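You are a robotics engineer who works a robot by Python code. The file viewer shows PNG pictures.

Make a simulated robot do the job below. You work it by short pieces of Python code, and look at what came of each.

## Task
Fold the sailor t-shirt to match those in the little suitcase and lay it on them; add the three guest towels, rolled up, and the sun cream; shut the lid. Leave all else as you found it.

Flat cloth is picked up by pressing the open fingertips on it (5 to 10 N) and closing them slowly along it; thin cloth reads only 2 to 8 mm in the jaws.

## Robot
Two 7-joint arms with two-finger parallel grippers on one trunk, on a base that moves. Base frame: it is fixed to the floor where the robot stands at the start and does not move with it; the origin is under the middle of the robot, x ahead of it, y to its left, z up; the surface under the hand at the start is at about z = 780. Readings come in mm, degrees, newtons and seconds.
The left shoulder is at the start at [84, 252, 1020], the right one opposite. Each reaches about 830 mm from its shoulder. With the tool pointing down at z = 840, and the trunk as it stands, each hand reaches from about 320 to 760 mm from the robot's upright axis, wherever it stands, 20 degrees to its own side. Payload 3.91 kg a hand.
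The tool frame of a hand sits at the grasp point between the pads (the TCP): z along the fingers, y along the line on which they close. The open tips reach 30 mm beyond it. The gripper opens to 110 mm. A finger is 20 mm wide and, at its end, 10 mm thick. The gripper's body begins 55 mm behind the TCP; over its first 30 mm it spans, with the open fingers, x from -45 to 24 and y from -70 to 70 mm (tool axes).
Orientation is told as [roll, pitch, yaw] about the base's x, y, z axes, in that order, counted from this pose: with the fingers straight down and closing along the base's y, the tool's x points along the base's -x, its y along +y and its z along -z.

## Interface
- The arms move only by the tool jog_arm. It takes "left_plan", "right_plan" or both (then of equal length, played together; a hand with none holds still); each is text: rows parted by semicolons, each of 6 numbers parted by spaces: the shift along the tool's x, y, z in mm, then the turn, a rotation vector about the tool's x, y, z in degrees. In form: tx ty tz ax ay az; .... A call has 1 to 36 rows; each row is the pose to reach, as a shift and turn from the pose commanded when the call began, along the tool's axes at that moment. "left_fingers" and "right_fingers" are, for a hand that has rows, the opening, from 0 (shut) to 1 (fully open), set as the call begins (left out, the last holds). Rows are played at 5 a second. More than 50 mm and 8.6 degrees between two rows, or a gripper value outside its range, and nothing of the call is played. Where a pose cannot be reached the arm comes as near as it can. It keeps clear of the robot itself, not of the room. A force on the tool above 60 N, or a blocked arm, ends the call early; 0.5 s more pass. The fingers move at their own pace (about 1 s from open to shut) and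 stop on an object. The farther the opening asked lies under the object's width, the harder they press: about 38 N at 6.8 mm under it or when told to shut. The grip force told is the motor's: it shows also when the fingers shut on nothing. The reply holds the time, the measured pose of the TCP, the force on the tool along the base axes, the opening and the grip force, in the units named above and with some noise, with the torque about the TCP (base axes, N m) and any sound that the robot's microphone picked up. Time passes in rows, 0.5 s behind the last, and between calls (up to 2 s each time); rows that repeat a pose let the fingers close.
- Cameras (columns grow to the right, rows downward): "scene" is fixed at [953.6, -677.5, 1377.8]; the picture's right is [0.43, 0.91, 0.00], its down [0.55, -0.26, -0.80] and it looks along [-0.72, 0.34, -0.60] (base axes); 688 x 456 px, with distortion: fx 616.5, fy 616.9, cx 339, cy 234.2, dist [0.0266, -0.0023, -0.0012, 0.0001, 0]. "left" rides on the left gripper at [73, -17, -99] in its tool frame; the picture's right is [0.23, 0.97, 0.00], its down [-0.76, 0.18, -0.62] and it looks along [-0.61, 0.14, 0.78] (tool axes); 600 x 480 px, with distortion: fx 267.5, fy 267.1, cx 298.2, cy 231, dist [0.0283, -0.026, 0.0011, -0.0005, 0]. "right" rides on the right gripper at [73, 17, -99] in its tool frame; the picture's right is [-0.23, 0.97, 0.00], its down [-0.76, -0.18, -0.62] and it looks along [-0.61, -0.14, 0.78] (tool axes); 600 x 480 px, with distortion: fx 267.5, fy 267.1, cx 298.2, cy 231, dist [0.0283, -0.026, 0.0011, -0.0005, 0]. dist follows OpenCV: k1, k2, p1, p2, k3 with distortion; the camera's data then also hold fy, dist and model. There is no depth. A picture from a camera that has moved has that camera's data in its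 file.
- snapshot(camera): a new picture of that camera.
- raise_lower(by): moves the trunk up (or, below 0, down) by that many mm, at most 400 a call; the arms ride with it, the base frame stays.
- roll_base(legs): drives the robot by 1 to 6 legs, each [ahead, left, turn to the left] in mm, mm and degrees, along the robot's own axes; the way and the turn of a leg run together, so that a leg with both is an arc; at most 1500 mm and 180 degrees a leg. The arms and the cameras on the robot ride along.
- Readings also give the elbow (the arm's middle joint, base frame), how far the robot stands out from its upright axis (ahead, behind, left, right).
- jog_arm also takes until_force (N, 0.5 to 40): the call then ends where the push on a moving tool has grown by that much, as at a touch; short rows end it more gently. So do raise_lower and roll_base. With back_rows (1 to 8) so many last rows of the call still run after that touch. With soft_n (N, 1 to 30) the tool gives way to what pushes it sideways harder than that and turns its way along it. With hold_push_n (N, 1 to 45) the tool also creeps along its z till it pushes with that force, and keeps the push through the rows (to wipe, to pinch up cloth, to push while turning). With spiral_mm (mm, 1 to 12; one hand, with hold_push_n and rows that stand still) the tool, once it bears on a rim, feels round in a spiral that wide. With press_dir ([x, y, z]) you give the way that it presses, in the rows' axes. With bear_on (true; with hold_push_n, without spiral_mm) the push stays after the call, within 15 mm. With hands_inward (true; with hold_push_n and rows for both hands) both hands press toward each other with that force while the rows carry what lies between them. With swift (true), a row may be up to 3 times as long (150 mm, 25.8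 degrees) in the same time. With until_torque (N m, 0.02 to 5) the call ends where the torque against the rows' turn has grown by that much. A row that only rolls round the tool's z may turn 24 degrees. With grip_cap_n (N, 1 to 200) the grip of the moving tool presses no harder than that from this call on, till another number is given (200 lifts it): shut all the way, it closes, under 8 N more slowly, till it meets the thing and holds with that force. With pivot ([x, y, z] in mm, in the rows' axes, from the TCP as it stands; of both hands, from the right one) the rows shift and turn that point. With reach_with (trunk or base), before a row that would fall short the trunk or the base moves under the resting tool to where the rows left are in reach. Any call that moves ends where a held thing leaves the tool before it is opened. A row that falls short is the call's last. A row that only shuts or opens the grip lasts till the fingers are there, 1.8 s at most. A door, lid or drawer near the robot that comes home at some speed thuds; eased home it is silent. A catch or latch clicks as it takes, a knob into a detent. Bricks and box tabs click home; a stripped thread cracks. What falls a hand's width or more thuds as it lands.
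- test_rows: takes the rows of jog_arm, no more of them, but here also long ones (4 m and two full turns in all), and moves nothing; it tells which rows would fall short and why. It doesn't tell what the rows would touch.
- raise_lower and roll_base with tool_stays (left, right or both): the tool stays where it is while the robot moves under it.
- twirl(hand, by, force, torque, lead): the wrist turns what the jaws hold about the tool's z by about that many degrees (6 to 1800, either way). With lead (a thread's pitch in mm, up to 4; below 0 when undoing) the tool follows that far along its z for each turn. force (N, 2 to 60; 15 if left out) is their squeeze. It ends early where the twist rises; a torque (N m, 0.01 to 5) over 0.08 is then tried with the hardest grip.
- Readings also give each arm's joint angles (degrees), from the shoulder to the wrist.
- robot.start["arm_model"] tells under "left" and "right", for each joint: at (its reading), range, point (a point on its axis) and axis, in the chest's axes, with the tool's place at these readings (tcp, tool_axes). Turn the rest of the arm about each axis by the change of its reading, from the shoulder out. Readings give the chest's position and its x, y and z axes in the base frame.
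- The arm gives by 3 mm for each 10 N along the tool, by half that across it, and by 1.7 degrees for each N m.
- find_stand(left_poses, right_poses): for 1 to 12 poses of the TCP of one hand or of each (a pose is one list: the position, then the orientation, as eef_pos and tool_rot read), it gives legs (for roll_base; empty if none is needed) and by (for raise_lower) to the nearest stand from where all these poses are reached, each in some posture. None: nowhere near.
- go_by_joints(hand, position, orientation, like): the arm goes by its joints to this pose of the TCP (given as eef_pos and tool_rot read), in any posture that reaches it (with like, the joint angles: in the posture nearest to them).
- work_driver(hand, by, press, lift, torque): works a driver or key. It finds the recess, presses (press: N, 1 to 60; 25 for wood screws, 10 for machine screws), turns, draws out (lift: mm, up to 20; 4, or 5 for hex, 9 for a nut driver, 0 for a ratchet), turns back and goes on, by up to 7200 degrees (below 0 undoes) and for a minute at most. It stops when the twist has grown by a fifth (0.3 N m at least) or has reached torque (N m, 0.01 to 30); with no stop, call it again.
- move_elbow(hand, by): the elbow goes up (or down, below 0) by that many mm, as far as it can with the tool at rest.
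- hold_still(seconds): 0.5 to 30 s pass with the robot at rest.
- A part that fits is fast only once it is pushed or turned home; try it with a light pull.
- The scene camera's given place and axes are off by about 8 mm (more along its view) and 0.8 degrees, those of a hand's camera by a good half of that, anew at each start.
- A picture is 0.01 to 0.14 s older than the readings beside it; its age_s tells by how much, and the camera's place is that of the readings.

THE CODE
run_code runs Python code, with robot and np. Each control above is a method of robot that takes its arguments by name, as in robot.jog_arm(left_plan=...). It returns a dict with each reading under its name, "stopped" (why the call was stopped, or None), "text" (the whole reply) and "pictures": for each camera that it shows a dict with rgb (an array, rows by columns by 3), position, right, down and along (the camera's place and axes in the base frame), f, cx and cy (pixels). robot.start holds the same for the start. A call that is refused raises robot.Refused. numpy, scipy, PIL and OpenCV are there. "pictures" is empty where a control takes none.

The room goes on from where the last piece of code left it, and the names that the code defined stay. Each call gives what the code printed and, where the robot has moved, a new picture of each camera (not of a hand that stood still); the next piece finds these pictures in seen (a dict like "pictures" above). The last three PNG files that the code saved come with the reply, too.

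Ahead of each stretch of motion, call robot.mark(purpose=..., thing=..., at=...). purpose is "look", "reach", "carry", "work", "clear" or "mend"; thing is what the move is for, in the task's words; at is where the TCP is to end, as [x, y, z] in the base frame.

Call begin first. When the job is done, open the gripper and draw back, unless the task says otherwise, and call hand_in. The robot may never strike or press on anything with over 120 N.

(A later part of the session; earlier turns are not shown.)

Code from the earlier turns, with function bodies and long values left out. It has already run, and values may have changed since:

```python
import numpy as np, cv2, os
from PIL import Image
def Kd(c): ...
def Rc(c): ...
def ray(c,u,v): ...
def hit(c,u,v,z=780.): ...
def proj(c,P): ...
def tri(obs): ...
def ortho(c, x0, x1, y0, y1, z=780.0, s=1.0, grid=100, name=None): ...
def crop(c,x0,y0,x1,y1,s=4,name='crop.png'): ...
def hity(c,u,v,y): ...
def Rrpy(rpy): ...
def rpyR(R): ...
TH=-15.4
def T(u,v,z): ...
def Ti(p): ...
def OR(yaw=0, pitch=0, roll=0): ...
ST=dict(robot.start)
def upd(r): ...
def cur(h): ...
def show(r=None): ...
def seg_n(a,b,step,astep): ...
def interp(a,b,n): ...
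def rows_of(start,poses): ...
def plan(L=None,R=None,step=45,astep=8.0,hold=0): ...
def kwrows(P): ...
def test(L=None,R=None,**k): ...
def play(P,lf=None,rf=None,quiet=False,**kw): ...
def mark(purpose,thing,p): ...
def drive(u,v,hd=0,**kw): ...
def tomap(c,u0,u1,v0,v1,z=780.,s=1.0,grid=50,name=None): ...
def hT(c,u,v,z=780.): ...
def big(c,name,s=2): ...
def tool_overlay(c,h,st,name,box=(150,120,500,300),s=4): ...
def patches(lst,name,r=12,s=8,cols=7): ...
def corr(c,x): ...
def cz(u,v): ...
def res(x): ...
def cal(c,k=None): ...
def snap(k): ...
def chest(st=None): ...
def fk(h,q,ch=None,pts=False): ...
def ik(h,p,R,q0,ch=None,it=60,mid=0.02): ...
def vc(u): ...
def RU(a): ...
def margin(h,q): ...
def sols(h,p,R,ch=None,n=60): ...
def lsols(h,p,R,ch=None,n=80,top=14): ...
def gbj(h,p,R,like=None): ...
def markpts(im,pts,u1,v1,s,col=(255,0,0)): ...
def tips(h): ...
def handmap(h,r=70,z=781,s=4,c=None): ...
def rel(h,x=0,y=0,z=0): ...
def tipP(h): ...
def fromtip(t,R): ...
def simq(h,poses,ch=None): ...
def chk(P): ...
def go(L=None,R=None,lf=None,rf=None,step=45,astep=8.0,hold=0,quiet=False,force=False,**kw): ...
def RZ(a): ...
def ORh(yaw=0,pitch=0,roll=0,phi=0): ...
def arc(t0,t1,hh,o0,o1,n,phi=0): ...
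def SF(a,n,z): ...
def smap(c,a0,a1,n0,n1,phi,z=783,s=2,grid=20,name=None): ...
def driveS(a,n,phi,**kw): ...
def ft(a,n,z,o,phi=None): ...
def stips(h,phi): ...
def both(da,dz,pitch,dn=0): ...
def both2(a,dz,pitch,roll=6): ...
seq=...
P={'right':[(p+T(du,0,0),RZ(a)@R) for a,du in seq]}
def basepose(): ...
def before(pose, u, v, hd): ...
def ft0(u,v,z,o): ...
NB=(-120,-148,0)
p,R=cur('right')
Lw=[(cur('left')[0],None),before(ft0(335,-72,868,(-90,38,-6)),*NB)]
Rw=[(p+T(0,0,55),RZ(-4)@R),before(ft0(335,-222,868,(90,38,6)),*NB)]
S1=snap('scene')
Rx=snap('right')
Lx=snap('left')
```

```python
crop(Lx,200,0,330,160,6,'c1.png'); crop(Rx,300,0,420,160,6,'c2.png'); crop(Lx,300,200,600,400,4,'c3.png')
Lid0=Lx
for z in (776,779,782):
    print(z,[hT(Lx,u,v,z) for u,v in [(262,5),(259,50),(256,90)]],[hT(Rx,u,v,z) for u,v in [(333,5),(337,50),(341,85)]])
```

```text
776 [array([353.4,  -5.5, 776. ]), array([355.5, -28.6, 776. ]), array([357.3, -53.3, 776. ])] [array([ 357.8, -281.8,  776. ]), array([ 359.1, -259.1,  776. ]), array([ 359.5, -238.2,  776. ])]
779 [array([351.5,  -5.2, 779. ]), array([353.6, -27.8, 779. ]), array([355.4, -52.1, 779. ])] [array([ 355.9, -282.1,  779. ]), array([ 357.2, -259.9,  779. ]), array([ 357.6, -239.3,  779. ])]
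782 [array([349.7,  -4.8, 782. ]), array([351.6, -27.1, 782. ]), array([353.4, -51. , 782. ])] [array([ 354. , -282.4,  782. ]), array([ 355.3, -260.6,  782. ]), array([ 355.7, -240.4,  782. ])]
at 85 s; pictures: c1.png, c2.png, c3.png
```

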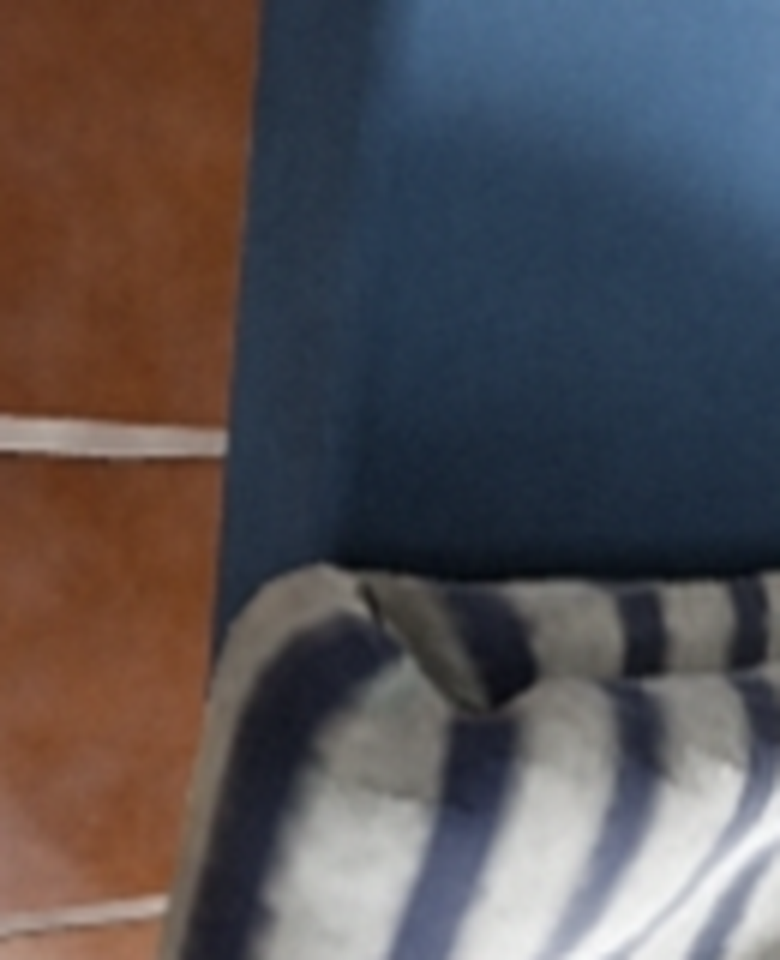

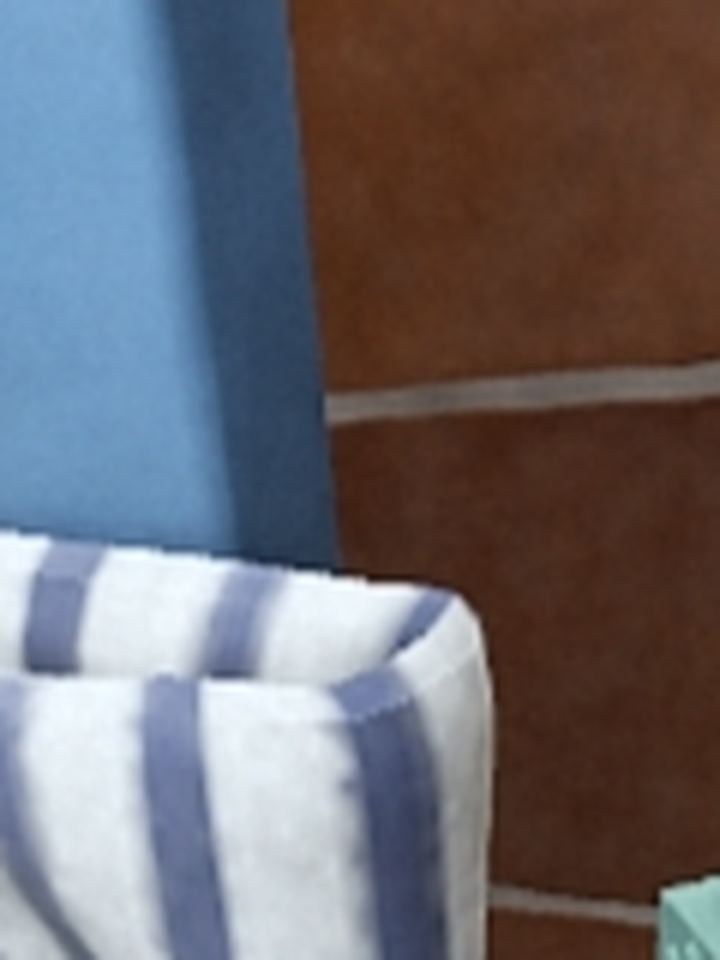

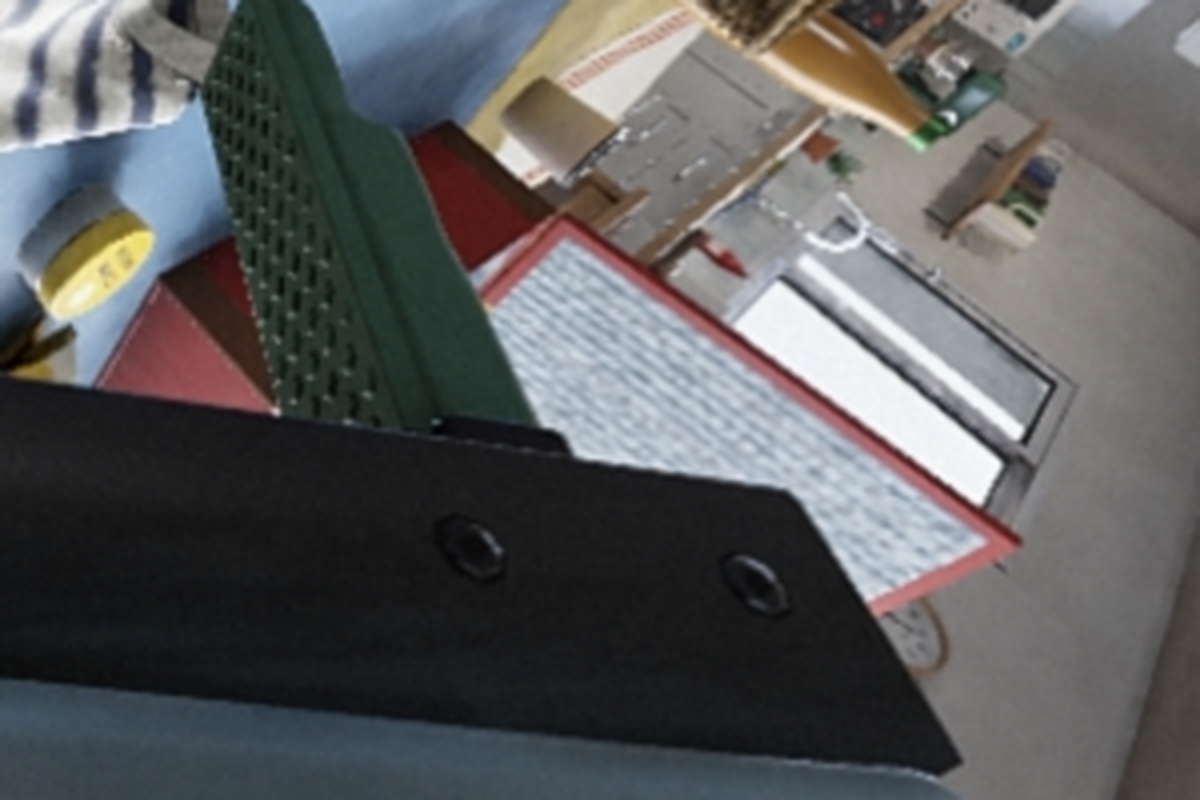

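```python
def hitv(c,u,v,vv):
    r=Ti(ray(c,u,v)); p=Ti(c['position']); return (p+r*(vv-p[1])/r[1]).round(1)
print('lid',[hitv(Lid0,300+a/4,200+b/4,-451) for a,b in [(560,214),(1018,545),(447,121),(160,280)]])
Lw=[ft0(322,-76,825,(-90,42,-6))+(25,),ft0(326,-77,798,(-90,45,-6))+(15,),ft0(359.5,-77,788.5,(-90,48,-6))+(12,)]
Rw=[ft0(320,-218,828,(90,42,6)),ft0(324,-215,800,(90,45,6)),ft0(359.5,-215,792,(90,48,6))]
P=plan(Lw,Rw); print(simq('left',P['left']))
r=go(L=Lw,R=Rw,lf=0.66,rf=0.66)
```

```text
lid [array([ 982.3, -451. ,  866.3]), array([1036.4, -451. , 1178.5]), array([ 979. , -451. ,  764.6]), array([ 653.2, -451. ,  773.2])]
[([120, 29, -87, 140, 48, -101, 16], np.float64(1.3), [270.0, 243.0, 998.0], [188.0, -54.0, 1014.0]), ([128, 26, -100, 140, 46, -95, 25], np.float64(6.7), [277.0, 229.0, 1033.0], [181.0, -61.0, 989.0]), ([134, 24, -109, 140, 43, -91, 32], np.float64(5.8), [279.0, 217.0, 1059.0], [178.0, -61.0, 971.0]), ([136, 22, -115, 140, 39, -89, 37], np.float64(3.8), [281.0, 205.0, 1069.0], [174.0, -60.0, 953.0]), ([136, 22, -116, 139, 37, -88, 36], np.float64(0.3), [280.0, 209.0, 1067.0], [179.0, -56.0, 947.0]), ([135, 23, -117, 138, 35, -87, 36], np.float64(0.0), [280.0, 211.0, 1064.0], [188.0, -56.0, 941.0]), ([135, 23, -118, 136, 33, -86, 35], np.float64(0.3), [280.0, 212.0, 1062.0], [196.0, -56.0, 935.0])]
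  | left joints allow a turn about the tool's z of: [250.0, -240.0]
  | right joints allow a turn about the tool's z of: [240.0, -240.0]
l uvz [336.4 -73.5 808.4] zaxis [ 0.74 -0.09 -0.66] yaxis [0.67 0.04 0.74] F [1.3 0.1 0.7] open 72.1 gf 0.1 q [113, 29, -98, 136, 26, -97, 16] elb [264. 244. 954.]
r uvz [ 337.1 -217.8  812. ] zaxis [ 0.74  0.09 -0.67] yaxis [-0.67  0.04 -0.74] F [ 0.  -0.1  0.2] open 73.1 gf 0.0 q [113, 30, -96, 136, 26, -96, 14] elb [ 257. -537.  953.]
t 86.6 base uv [-118. -141.] hd -0.3 chest [ -53. -142. 1030.] travel [-279.0, 236.0] out [510.0, 320.0, 450.0, 460.0]
at 87 s; pictures: scene, right, left
```

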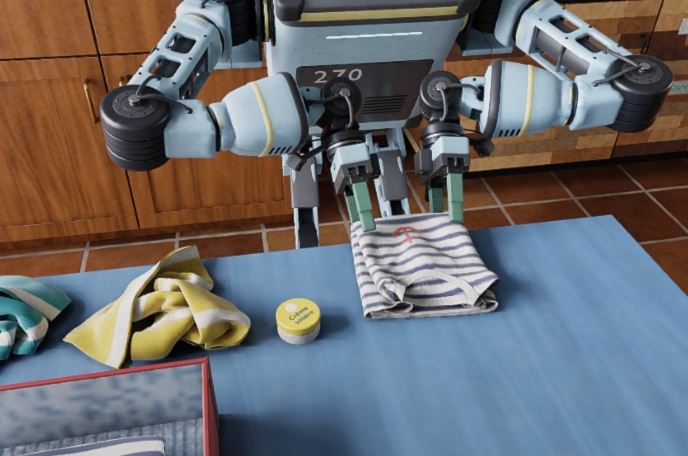

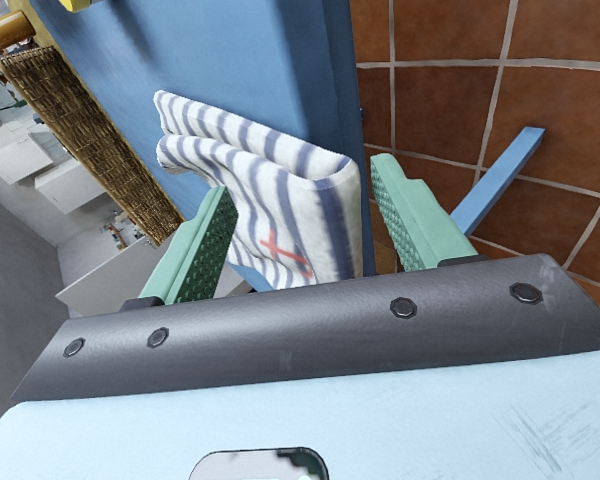

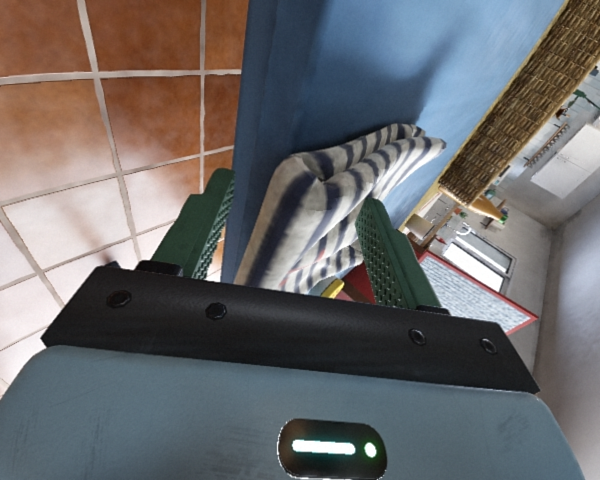

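```python
P={'left':[cur('left')]*7,'right':[cur('right')]*7}
r=play(P,lf=0,rf=0,grip_cap_n=25)
```

```text
| left joints allow a turn about the tool's z of: [250.0, -240.0]
  | right joints allow a turn about the tool's z of: [240.0, -240.0]
l uvz [336.5 -73.5 808.8] zaxis [ 0.75 -0.09 -0.66] yaxis [0.66 0.04 0.75] F [ 1.8 -0.1  2.5] open 8.5 gf 22.4 q [113, 29, -98, 136, 25, -97, 16] elb [263. 244. 953.]
r uvz [ 336.7 -217.4  812.4] zaxis [ 0.74  0.09 -0.66] yaxis [-0.67  0.04 -0.74] F [0.4 0.1 2.8] open 7.5 gf 22.3 q [113, 30, -97, 136, 26, -96, 14] elb [ 257. -537.  952.]
t 90.7 base uv [-118. -141.] hd -0.3 chest [ -53. -142. 1030.] travel [-279.0, 236.0] out [490.0, 320.0, 450.0, 460.0]
at 91 s; pictures: scene, right, left
```

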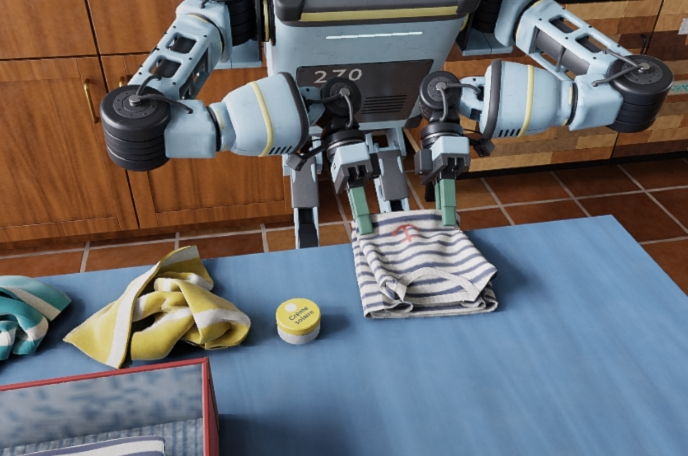

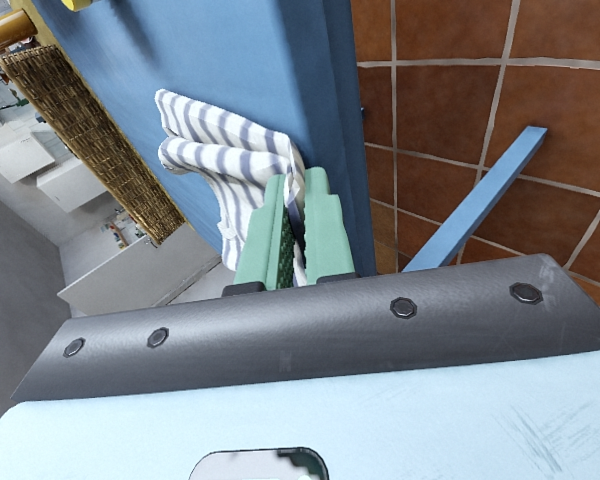

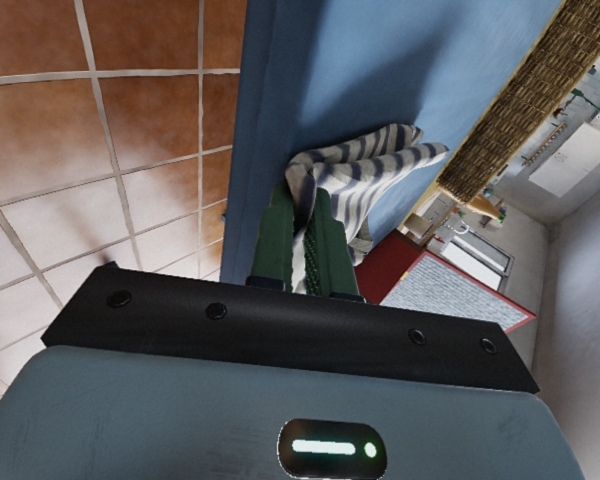

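```python
tl,tr=tipP('left'),tipP('right'); print(tl,tr)
def b3(u,z,pitch,vl=None,vr=None):
    return ft0(u,tl[1] if vl is None else vl,z,(-90,pitch,-6)),ft0(u,tr[1] if vr is None else vr,z+3.5,(90,pitch,6))
seq=[(360,796,48),(366,811,46),(380,833,43),(400,860,39),(424,888,35),(450,916,31),(475,943,28),(497,970,25),(512,998,23),(521,1028,22),(526,1058,21),(529,1085,20),(530,1103,20),(530,1110,20)]
P={'left':[b3(*s)[0] for s in seq],'right':[b3(*s)[1] for s in seq]}
mark('carry','folded sailor t-shirt',ft0(720,-512,828,(-90,28,-6))[0])
if chk(P): r=play(P)
```

```text
[358.91117556 -76.17509936 789.04546327] [ 359.01395317 -214.59927667  792.52209746]
  | left joints allow a turn about the tool's z of: [120.0, -220.0]
  | right joints allow a turn about the tool's z of: [220.0, -120.0]
l uvz [ 521.7  -73.3 1136.9] zaxis [ 0.34 -0.1  -0.94] yaxis [0.94 0.01 0.34] F [ 0.4 -0.3 -0.2] open 8.2 gf 19.8 q [146, 9, -69, 55, 83, -104, -44] elb [ 271.  131. 1153.]
r uvz [ 520.  -220.2 1140.8] zaxis [ 0.34  0.1  -0.93] yaxis [-0.94  0.02 -0.34] F [-0.1  0.4 -0.3] open 7.5 gf 21.2 q [145, 9, -68, 55, 82, -104, -44] elb [ 268. -421. 1152.]
t 94.7 base uv [-118. -141.] hd -0.3 chest [ -54. -142. 1034.] travel [-279.0, 236.0] out [670.0, 320.0, 350.0, 360.0]
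at 95 s; pictures: scene, right, left
```

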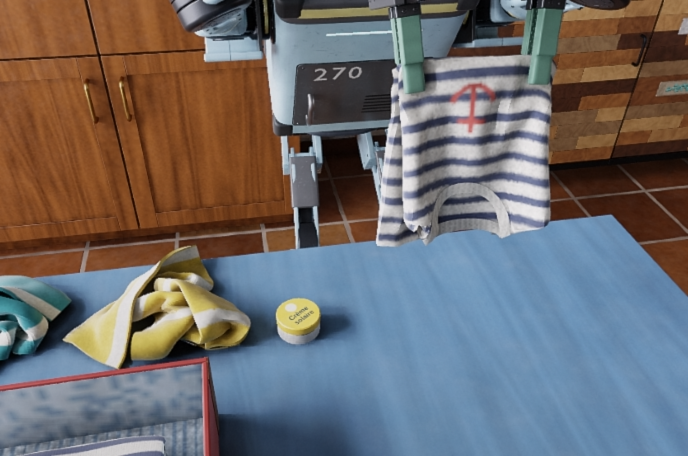

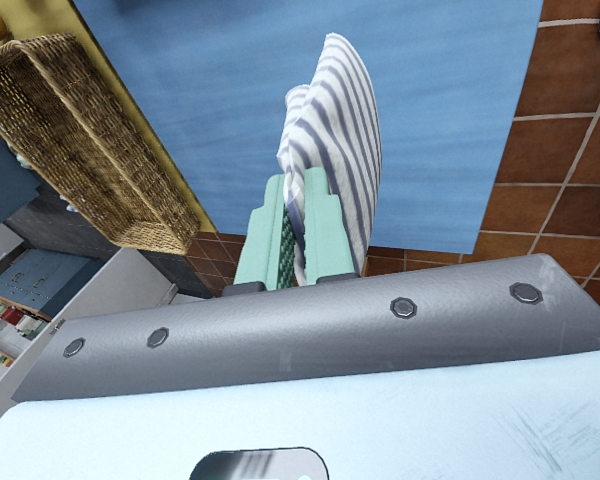

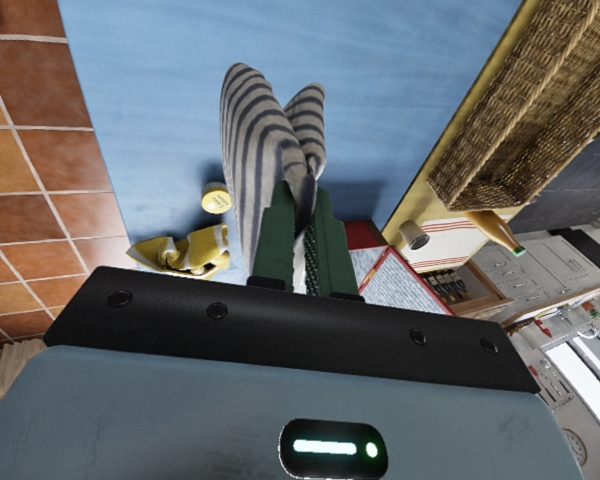

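```python
def hitu(c,u,v,uu):
    r=Ti(ray(c,u,v)); p=Ti(c['position']); return (p+r*(uu-p[0])/r[0]).round(1)
S1=snap('scene')
print([hitu(S1,u,v,528) for u,v in [(378,246),(427,243),(505,237),(548,224),(551,88),(393,70),(405,225)]])
r=drive(200,-577,0)
Rx=snap('right'); Lx=snap('left')
Image.fromarray(np.hstack([tomap(c,620,1000,-720,-420,z=819,s=2,grid=20) for c in (Lx,Rx)])).save('m1.png')
print(tipP('left'),tipP('right'))
```

```text
[array([ 528. , -237.9,  905.4]), array([ 528. , -174.7,  902. ]), array([528. , -70.8, 898.5]), array([528. , -15.4, 912.6]), array([ 528. ,  -56. , 1100.9]), array([ 528. , -233.8, 1133.1]), array([ 528. , -205.7,  934. ])]
l uvz [ 840.9 -507.3 1137. ] zaxis [ 0.34 -0.1  -0.94] yaxis [0.94 0.02 0.34] F [ 0.5 -0.2  0.2] open 8.2 gf 20.8 q [146, 9, -69, 55, 83, -104, -43] elb [ 588. -305. 1153.]
r uvz [ 840.7 -653.8 1141.2] zaxis [ 0.34  0.1  -0.93] yaxis [-0.94  0.01 -0.34] F [-0.1  0.5  0. ] open 7.5 gf 20.9 q [146, 9, -68, 55, 82, -104, -44] elb [ 592. -857. 1153.]
t 99.8 base uv [ 201. -580.] hd 0.3 chest [ 266. -582. 1034.] travel [-283.0, 231.0] out [670.0, 320.0, 350.0, 350.0]
[ 851.09164646 -510.26306678 1108.93576445] [ 850.94702358 -650.67216324 1113.17640906]
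at 100 s; pictures: scene, right, left, m1.png
```

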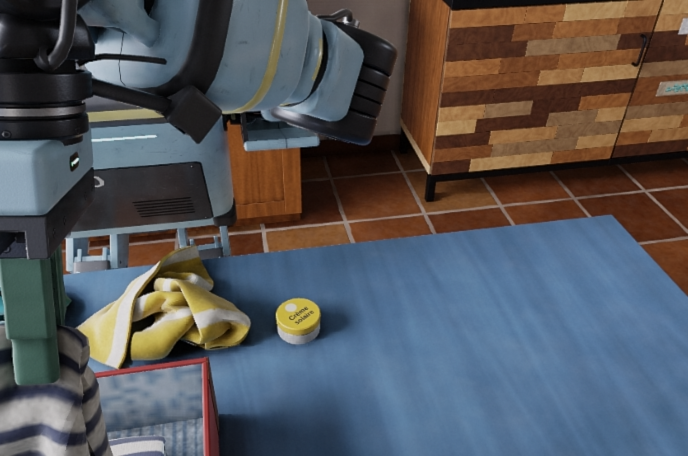

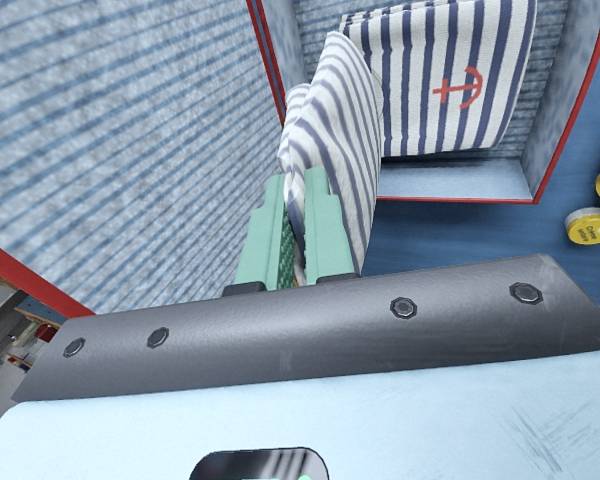

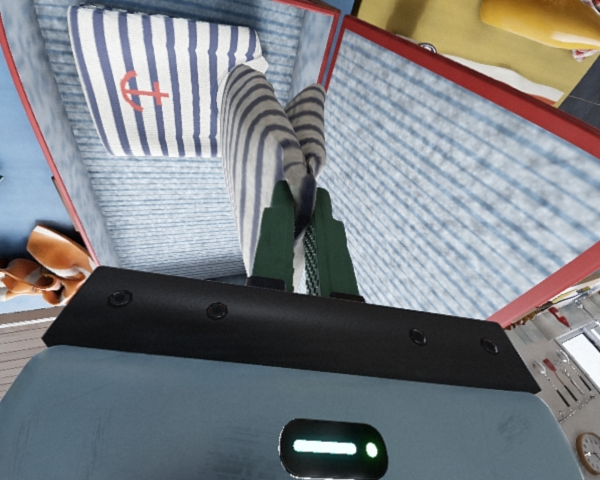

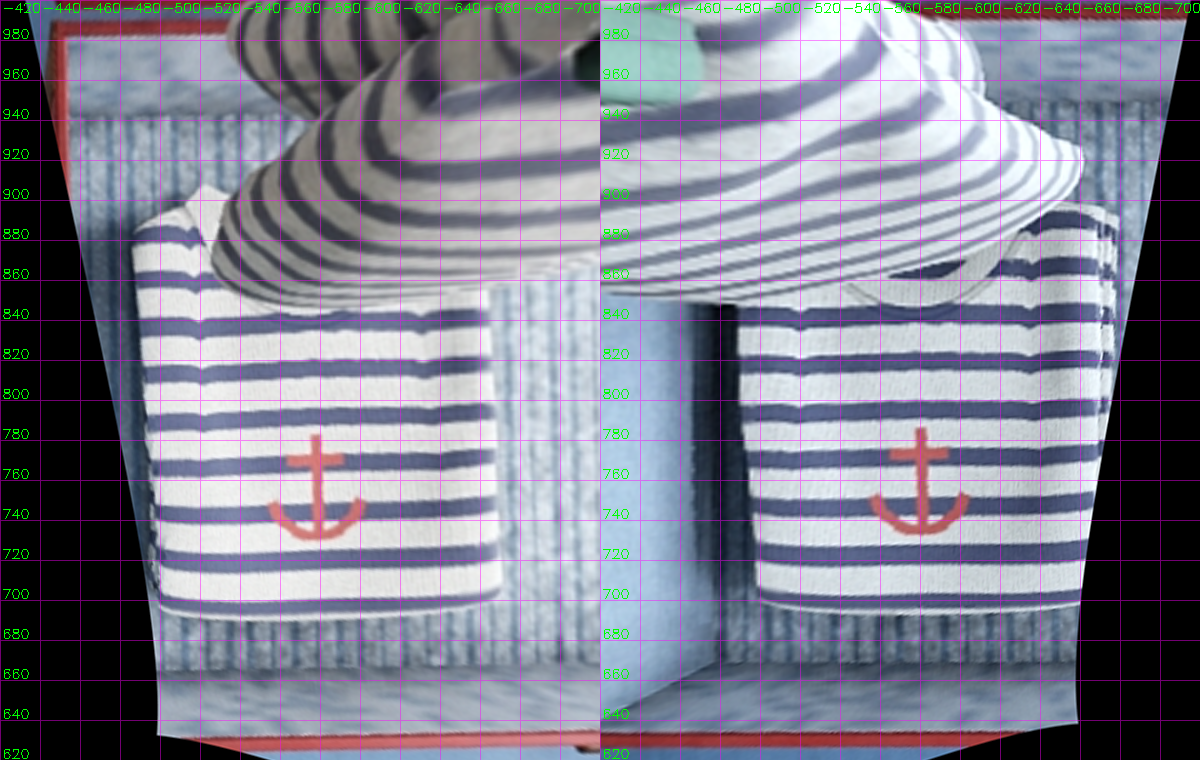

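```python
vl,vr=-507,-647.5
seq=[(875,1085,22),(897,1060,24),(912,1040,25),(912,1030,25),(895,1018,25),(870,1000,25),(845,978,25),(820,952,25),(795,922,25),(772,893,25),(751,868,24),(735,850,23),(723,839,22),(717,834,22)]
P={'left':[b3(*s,vl+0.03*(s[0]-800),vr+0.03*(s[0]-800))[0] for s in seq],'right':[b3(*s,vl+0.03*(s[0]-800),vr+0.03*(s[0]-800))[1] for s in seq]}
print(simq('left',P['left'])[-1])
if chk(P): r=play(P)
Rx=snap('right'); Lx=snap('left')
Image.fromarray(np.hstack([tomap(c,620,1000,-720,-420,z=830,s=2,grid=20) for c in (Lx,Rx)])).save('m1.png')
```

```text
([118, 30, -80, 117, 66, -90, -6], np.float64(0.1), [582.0, -186.0, 993.0], [635.0, -487.0, 1037.0])
  | left joints allow a turn about the tool's z of: [170.0, -190.0]
  | right joints allow a turn about the tool's z of: [190.0, -170.0]
l uvz [ 707.9 -506.5  864.8] zaxis [ 0.39 -0.1  -0.92] yaxis [0.92 0.02 0.39] F [ 4.2 -0.4  8.5] open 8.8 gf 23.0 q [118, 30, -80, 117, 66, -91, -6] elb [ 582. -186.  992.]
r uvz [ 706.6 -653.6  868.1] zaxis [ 0.39  0.11 -0.92] yaxis [-0.92  0.02 -0.39] F [3.5 0.5 6.9] open 8.2 gf 23.7 q [117, 30, -78, 117, 66, -92, -6] elb [ 586. -974.  988.]
t 105.0 base uv [ 201. -580.] hd 0.3 chest [ 267. -582. 1034.] travel [-283.0, 231.0] out [540.0, 320.0, 460.0, 460.0]
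at 105 s; pictures: scene, right, left, m1.png
```

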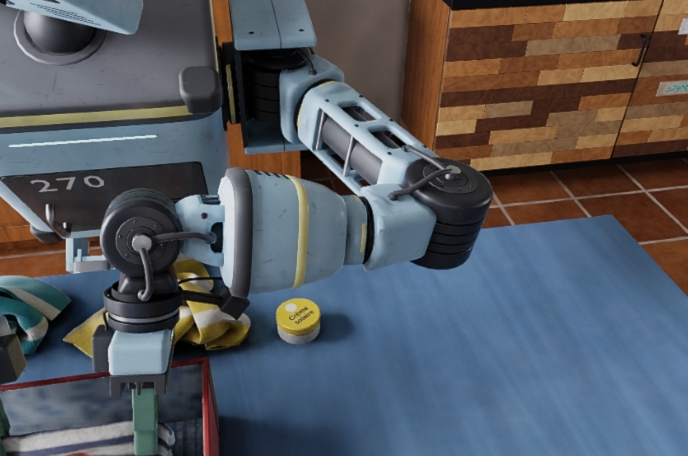

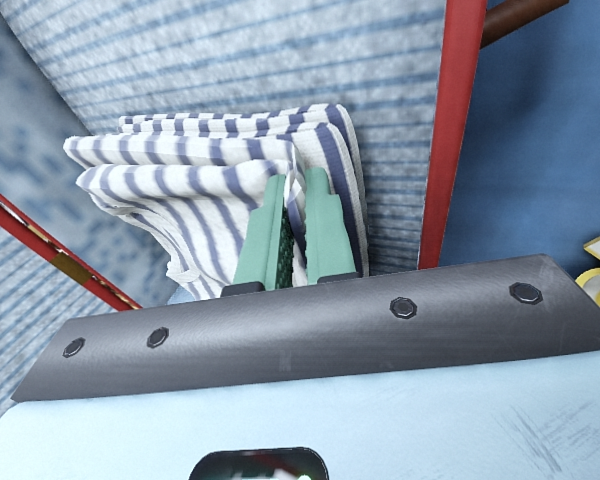

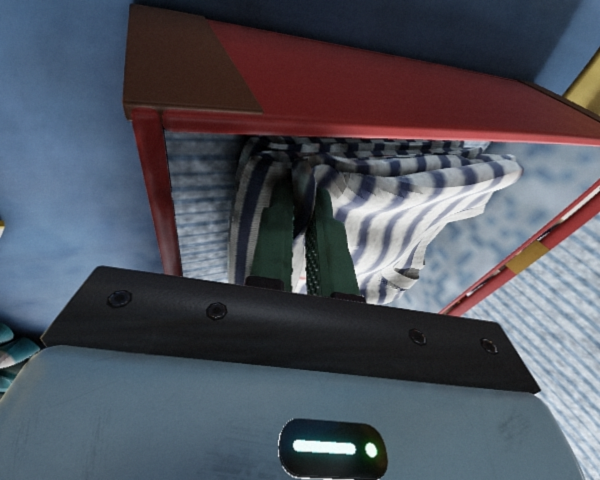

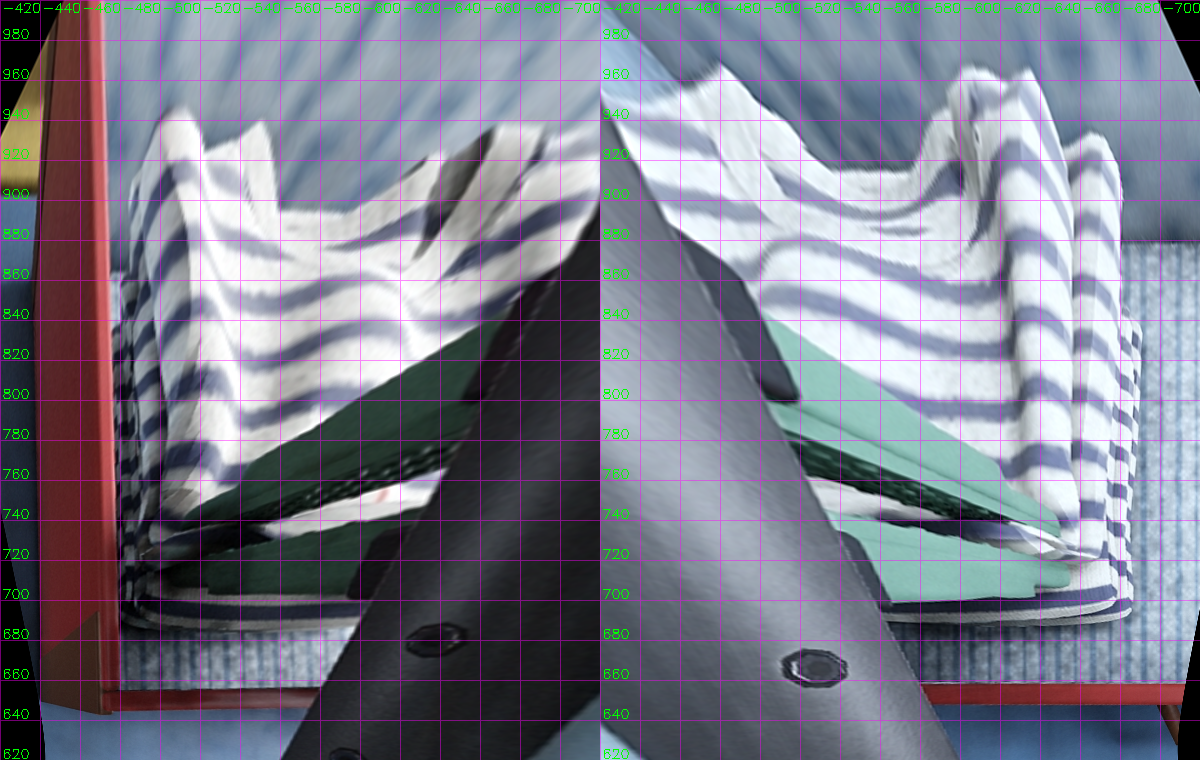

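```python
seq=[(718,840,22),(717,842,22),(714,848,22),(709,860,22),(703,877,21),(697,900,19),(690,930,15),(680,960,10)]
P={'left':[b3(*s,vl-2.5,vr-2.5)[0] for s in seq],'right':[b3(*s,vl-2.5,vr-2.5)[1] for s in seq]}
mark('clear','folded sailor t-shirt',P['left'][-1][0])
if chk(P): r=play(P,lf=0.22,rf=0.22)
Rx=snap('right'); Lx=snap('left');S1=snap('scene')
Image.fromarray(np.hstack([tomap(c,620,1000,-720,-420,z=835,s=2,grid=20) for c in (Lx,Rx)])).save('m1.png')
crop(S1,0,340,240,456,5,'c1.png')
```

```text
| left joints allow a turn about the tool's z of: [160.0, -180.0]
  | right joints allow a turn about the tool's z of: [180.0, -160.0]
l uvz [ 675.  -506.7  986.6] zaxis [ 0.16 -0.1  -0.98] yaxis [0.99 0.01 0.16] F [0.1 0.3 0. ] open 23.8 gf 0.1 q [132, 27, -72, 109, 95, -101, -8] elb [ 586. -202. 1073.]
r uvz [ 676.1 -651.8  990. ] zaxis [ 0.16  0.1  -0.98] yaxis [-0.99  0.01 -0.16] F [0.  0.3 0. ] open 24.1 gf 0.0 q [133, 27, -72, 108, 96, -101, -7] elb [ 591. -958. 1077.]
t 108.0 base uv [ 201. -580.] hd 0.3 chest [ 267. -582. 1034.] travel [-283.0, 231.0] out [520.0, 320.0, 450.0, 440.0]
at 108 s; pictures: scene, right, left, m1.png, c1.png
```

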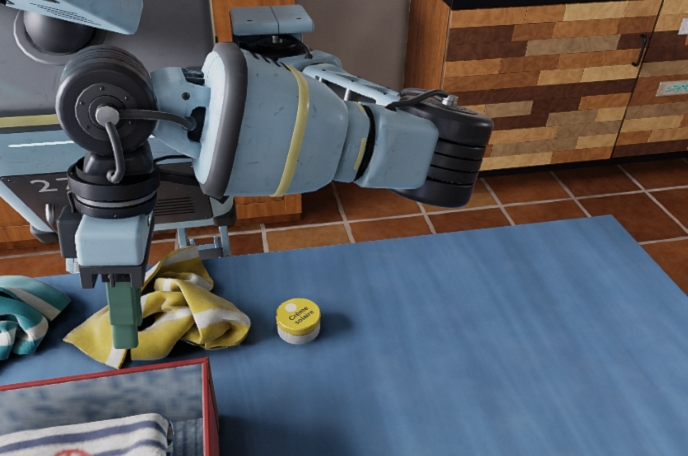

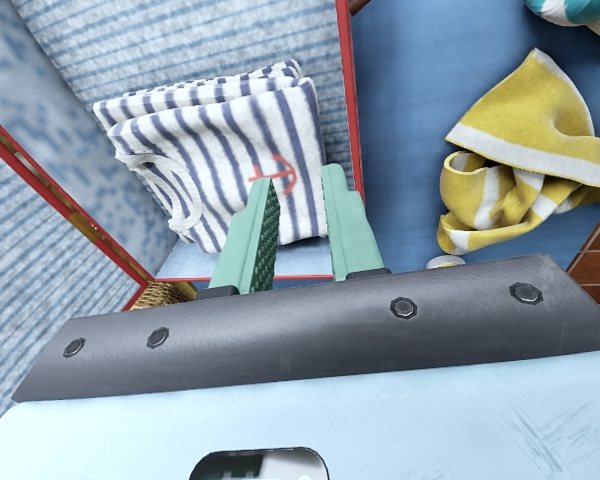

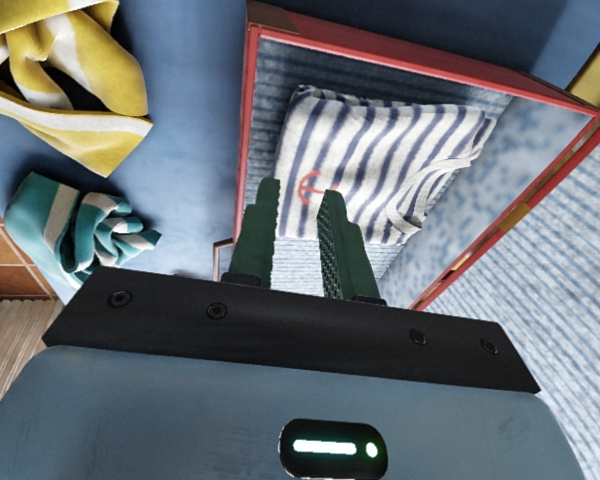

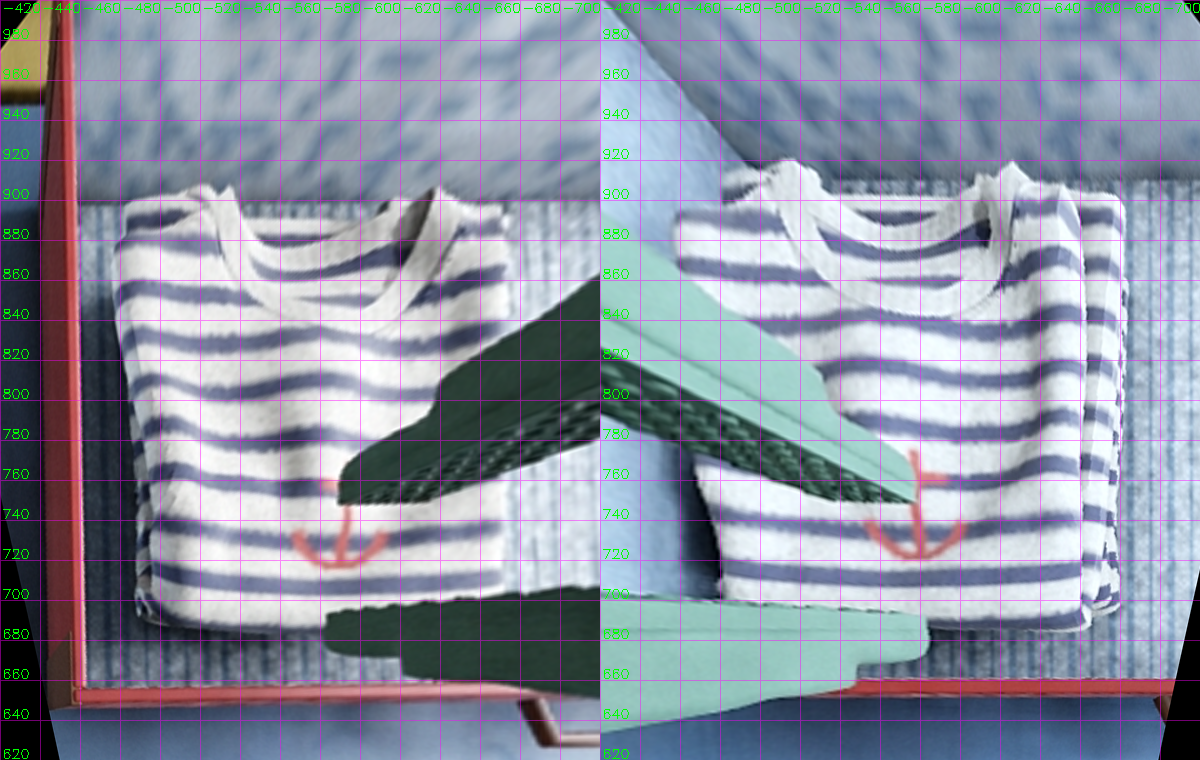

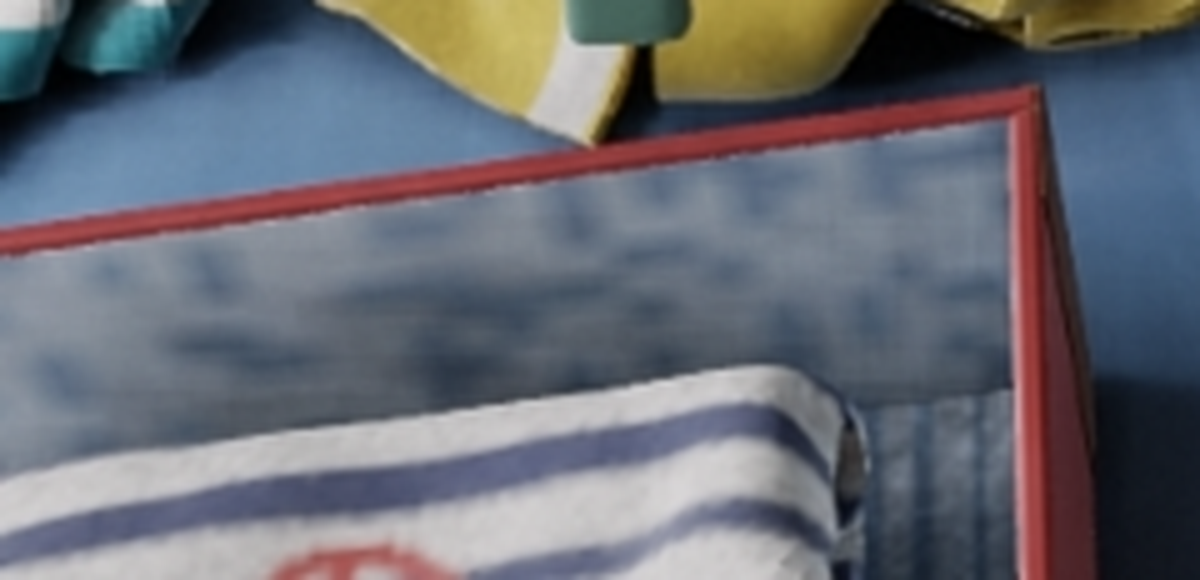

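```python
Lt,Rt,St=Lx,Rx,S1
crop(Lt,0,0,200,300,4,'c1.png'); crop(Rt,420,0,600,280,4,'c2.png'); crop(St,0,235,270,385,5,'c3.png')
```

```text
at 108 s; pictures: c1.png, c2.png, c3.png
```

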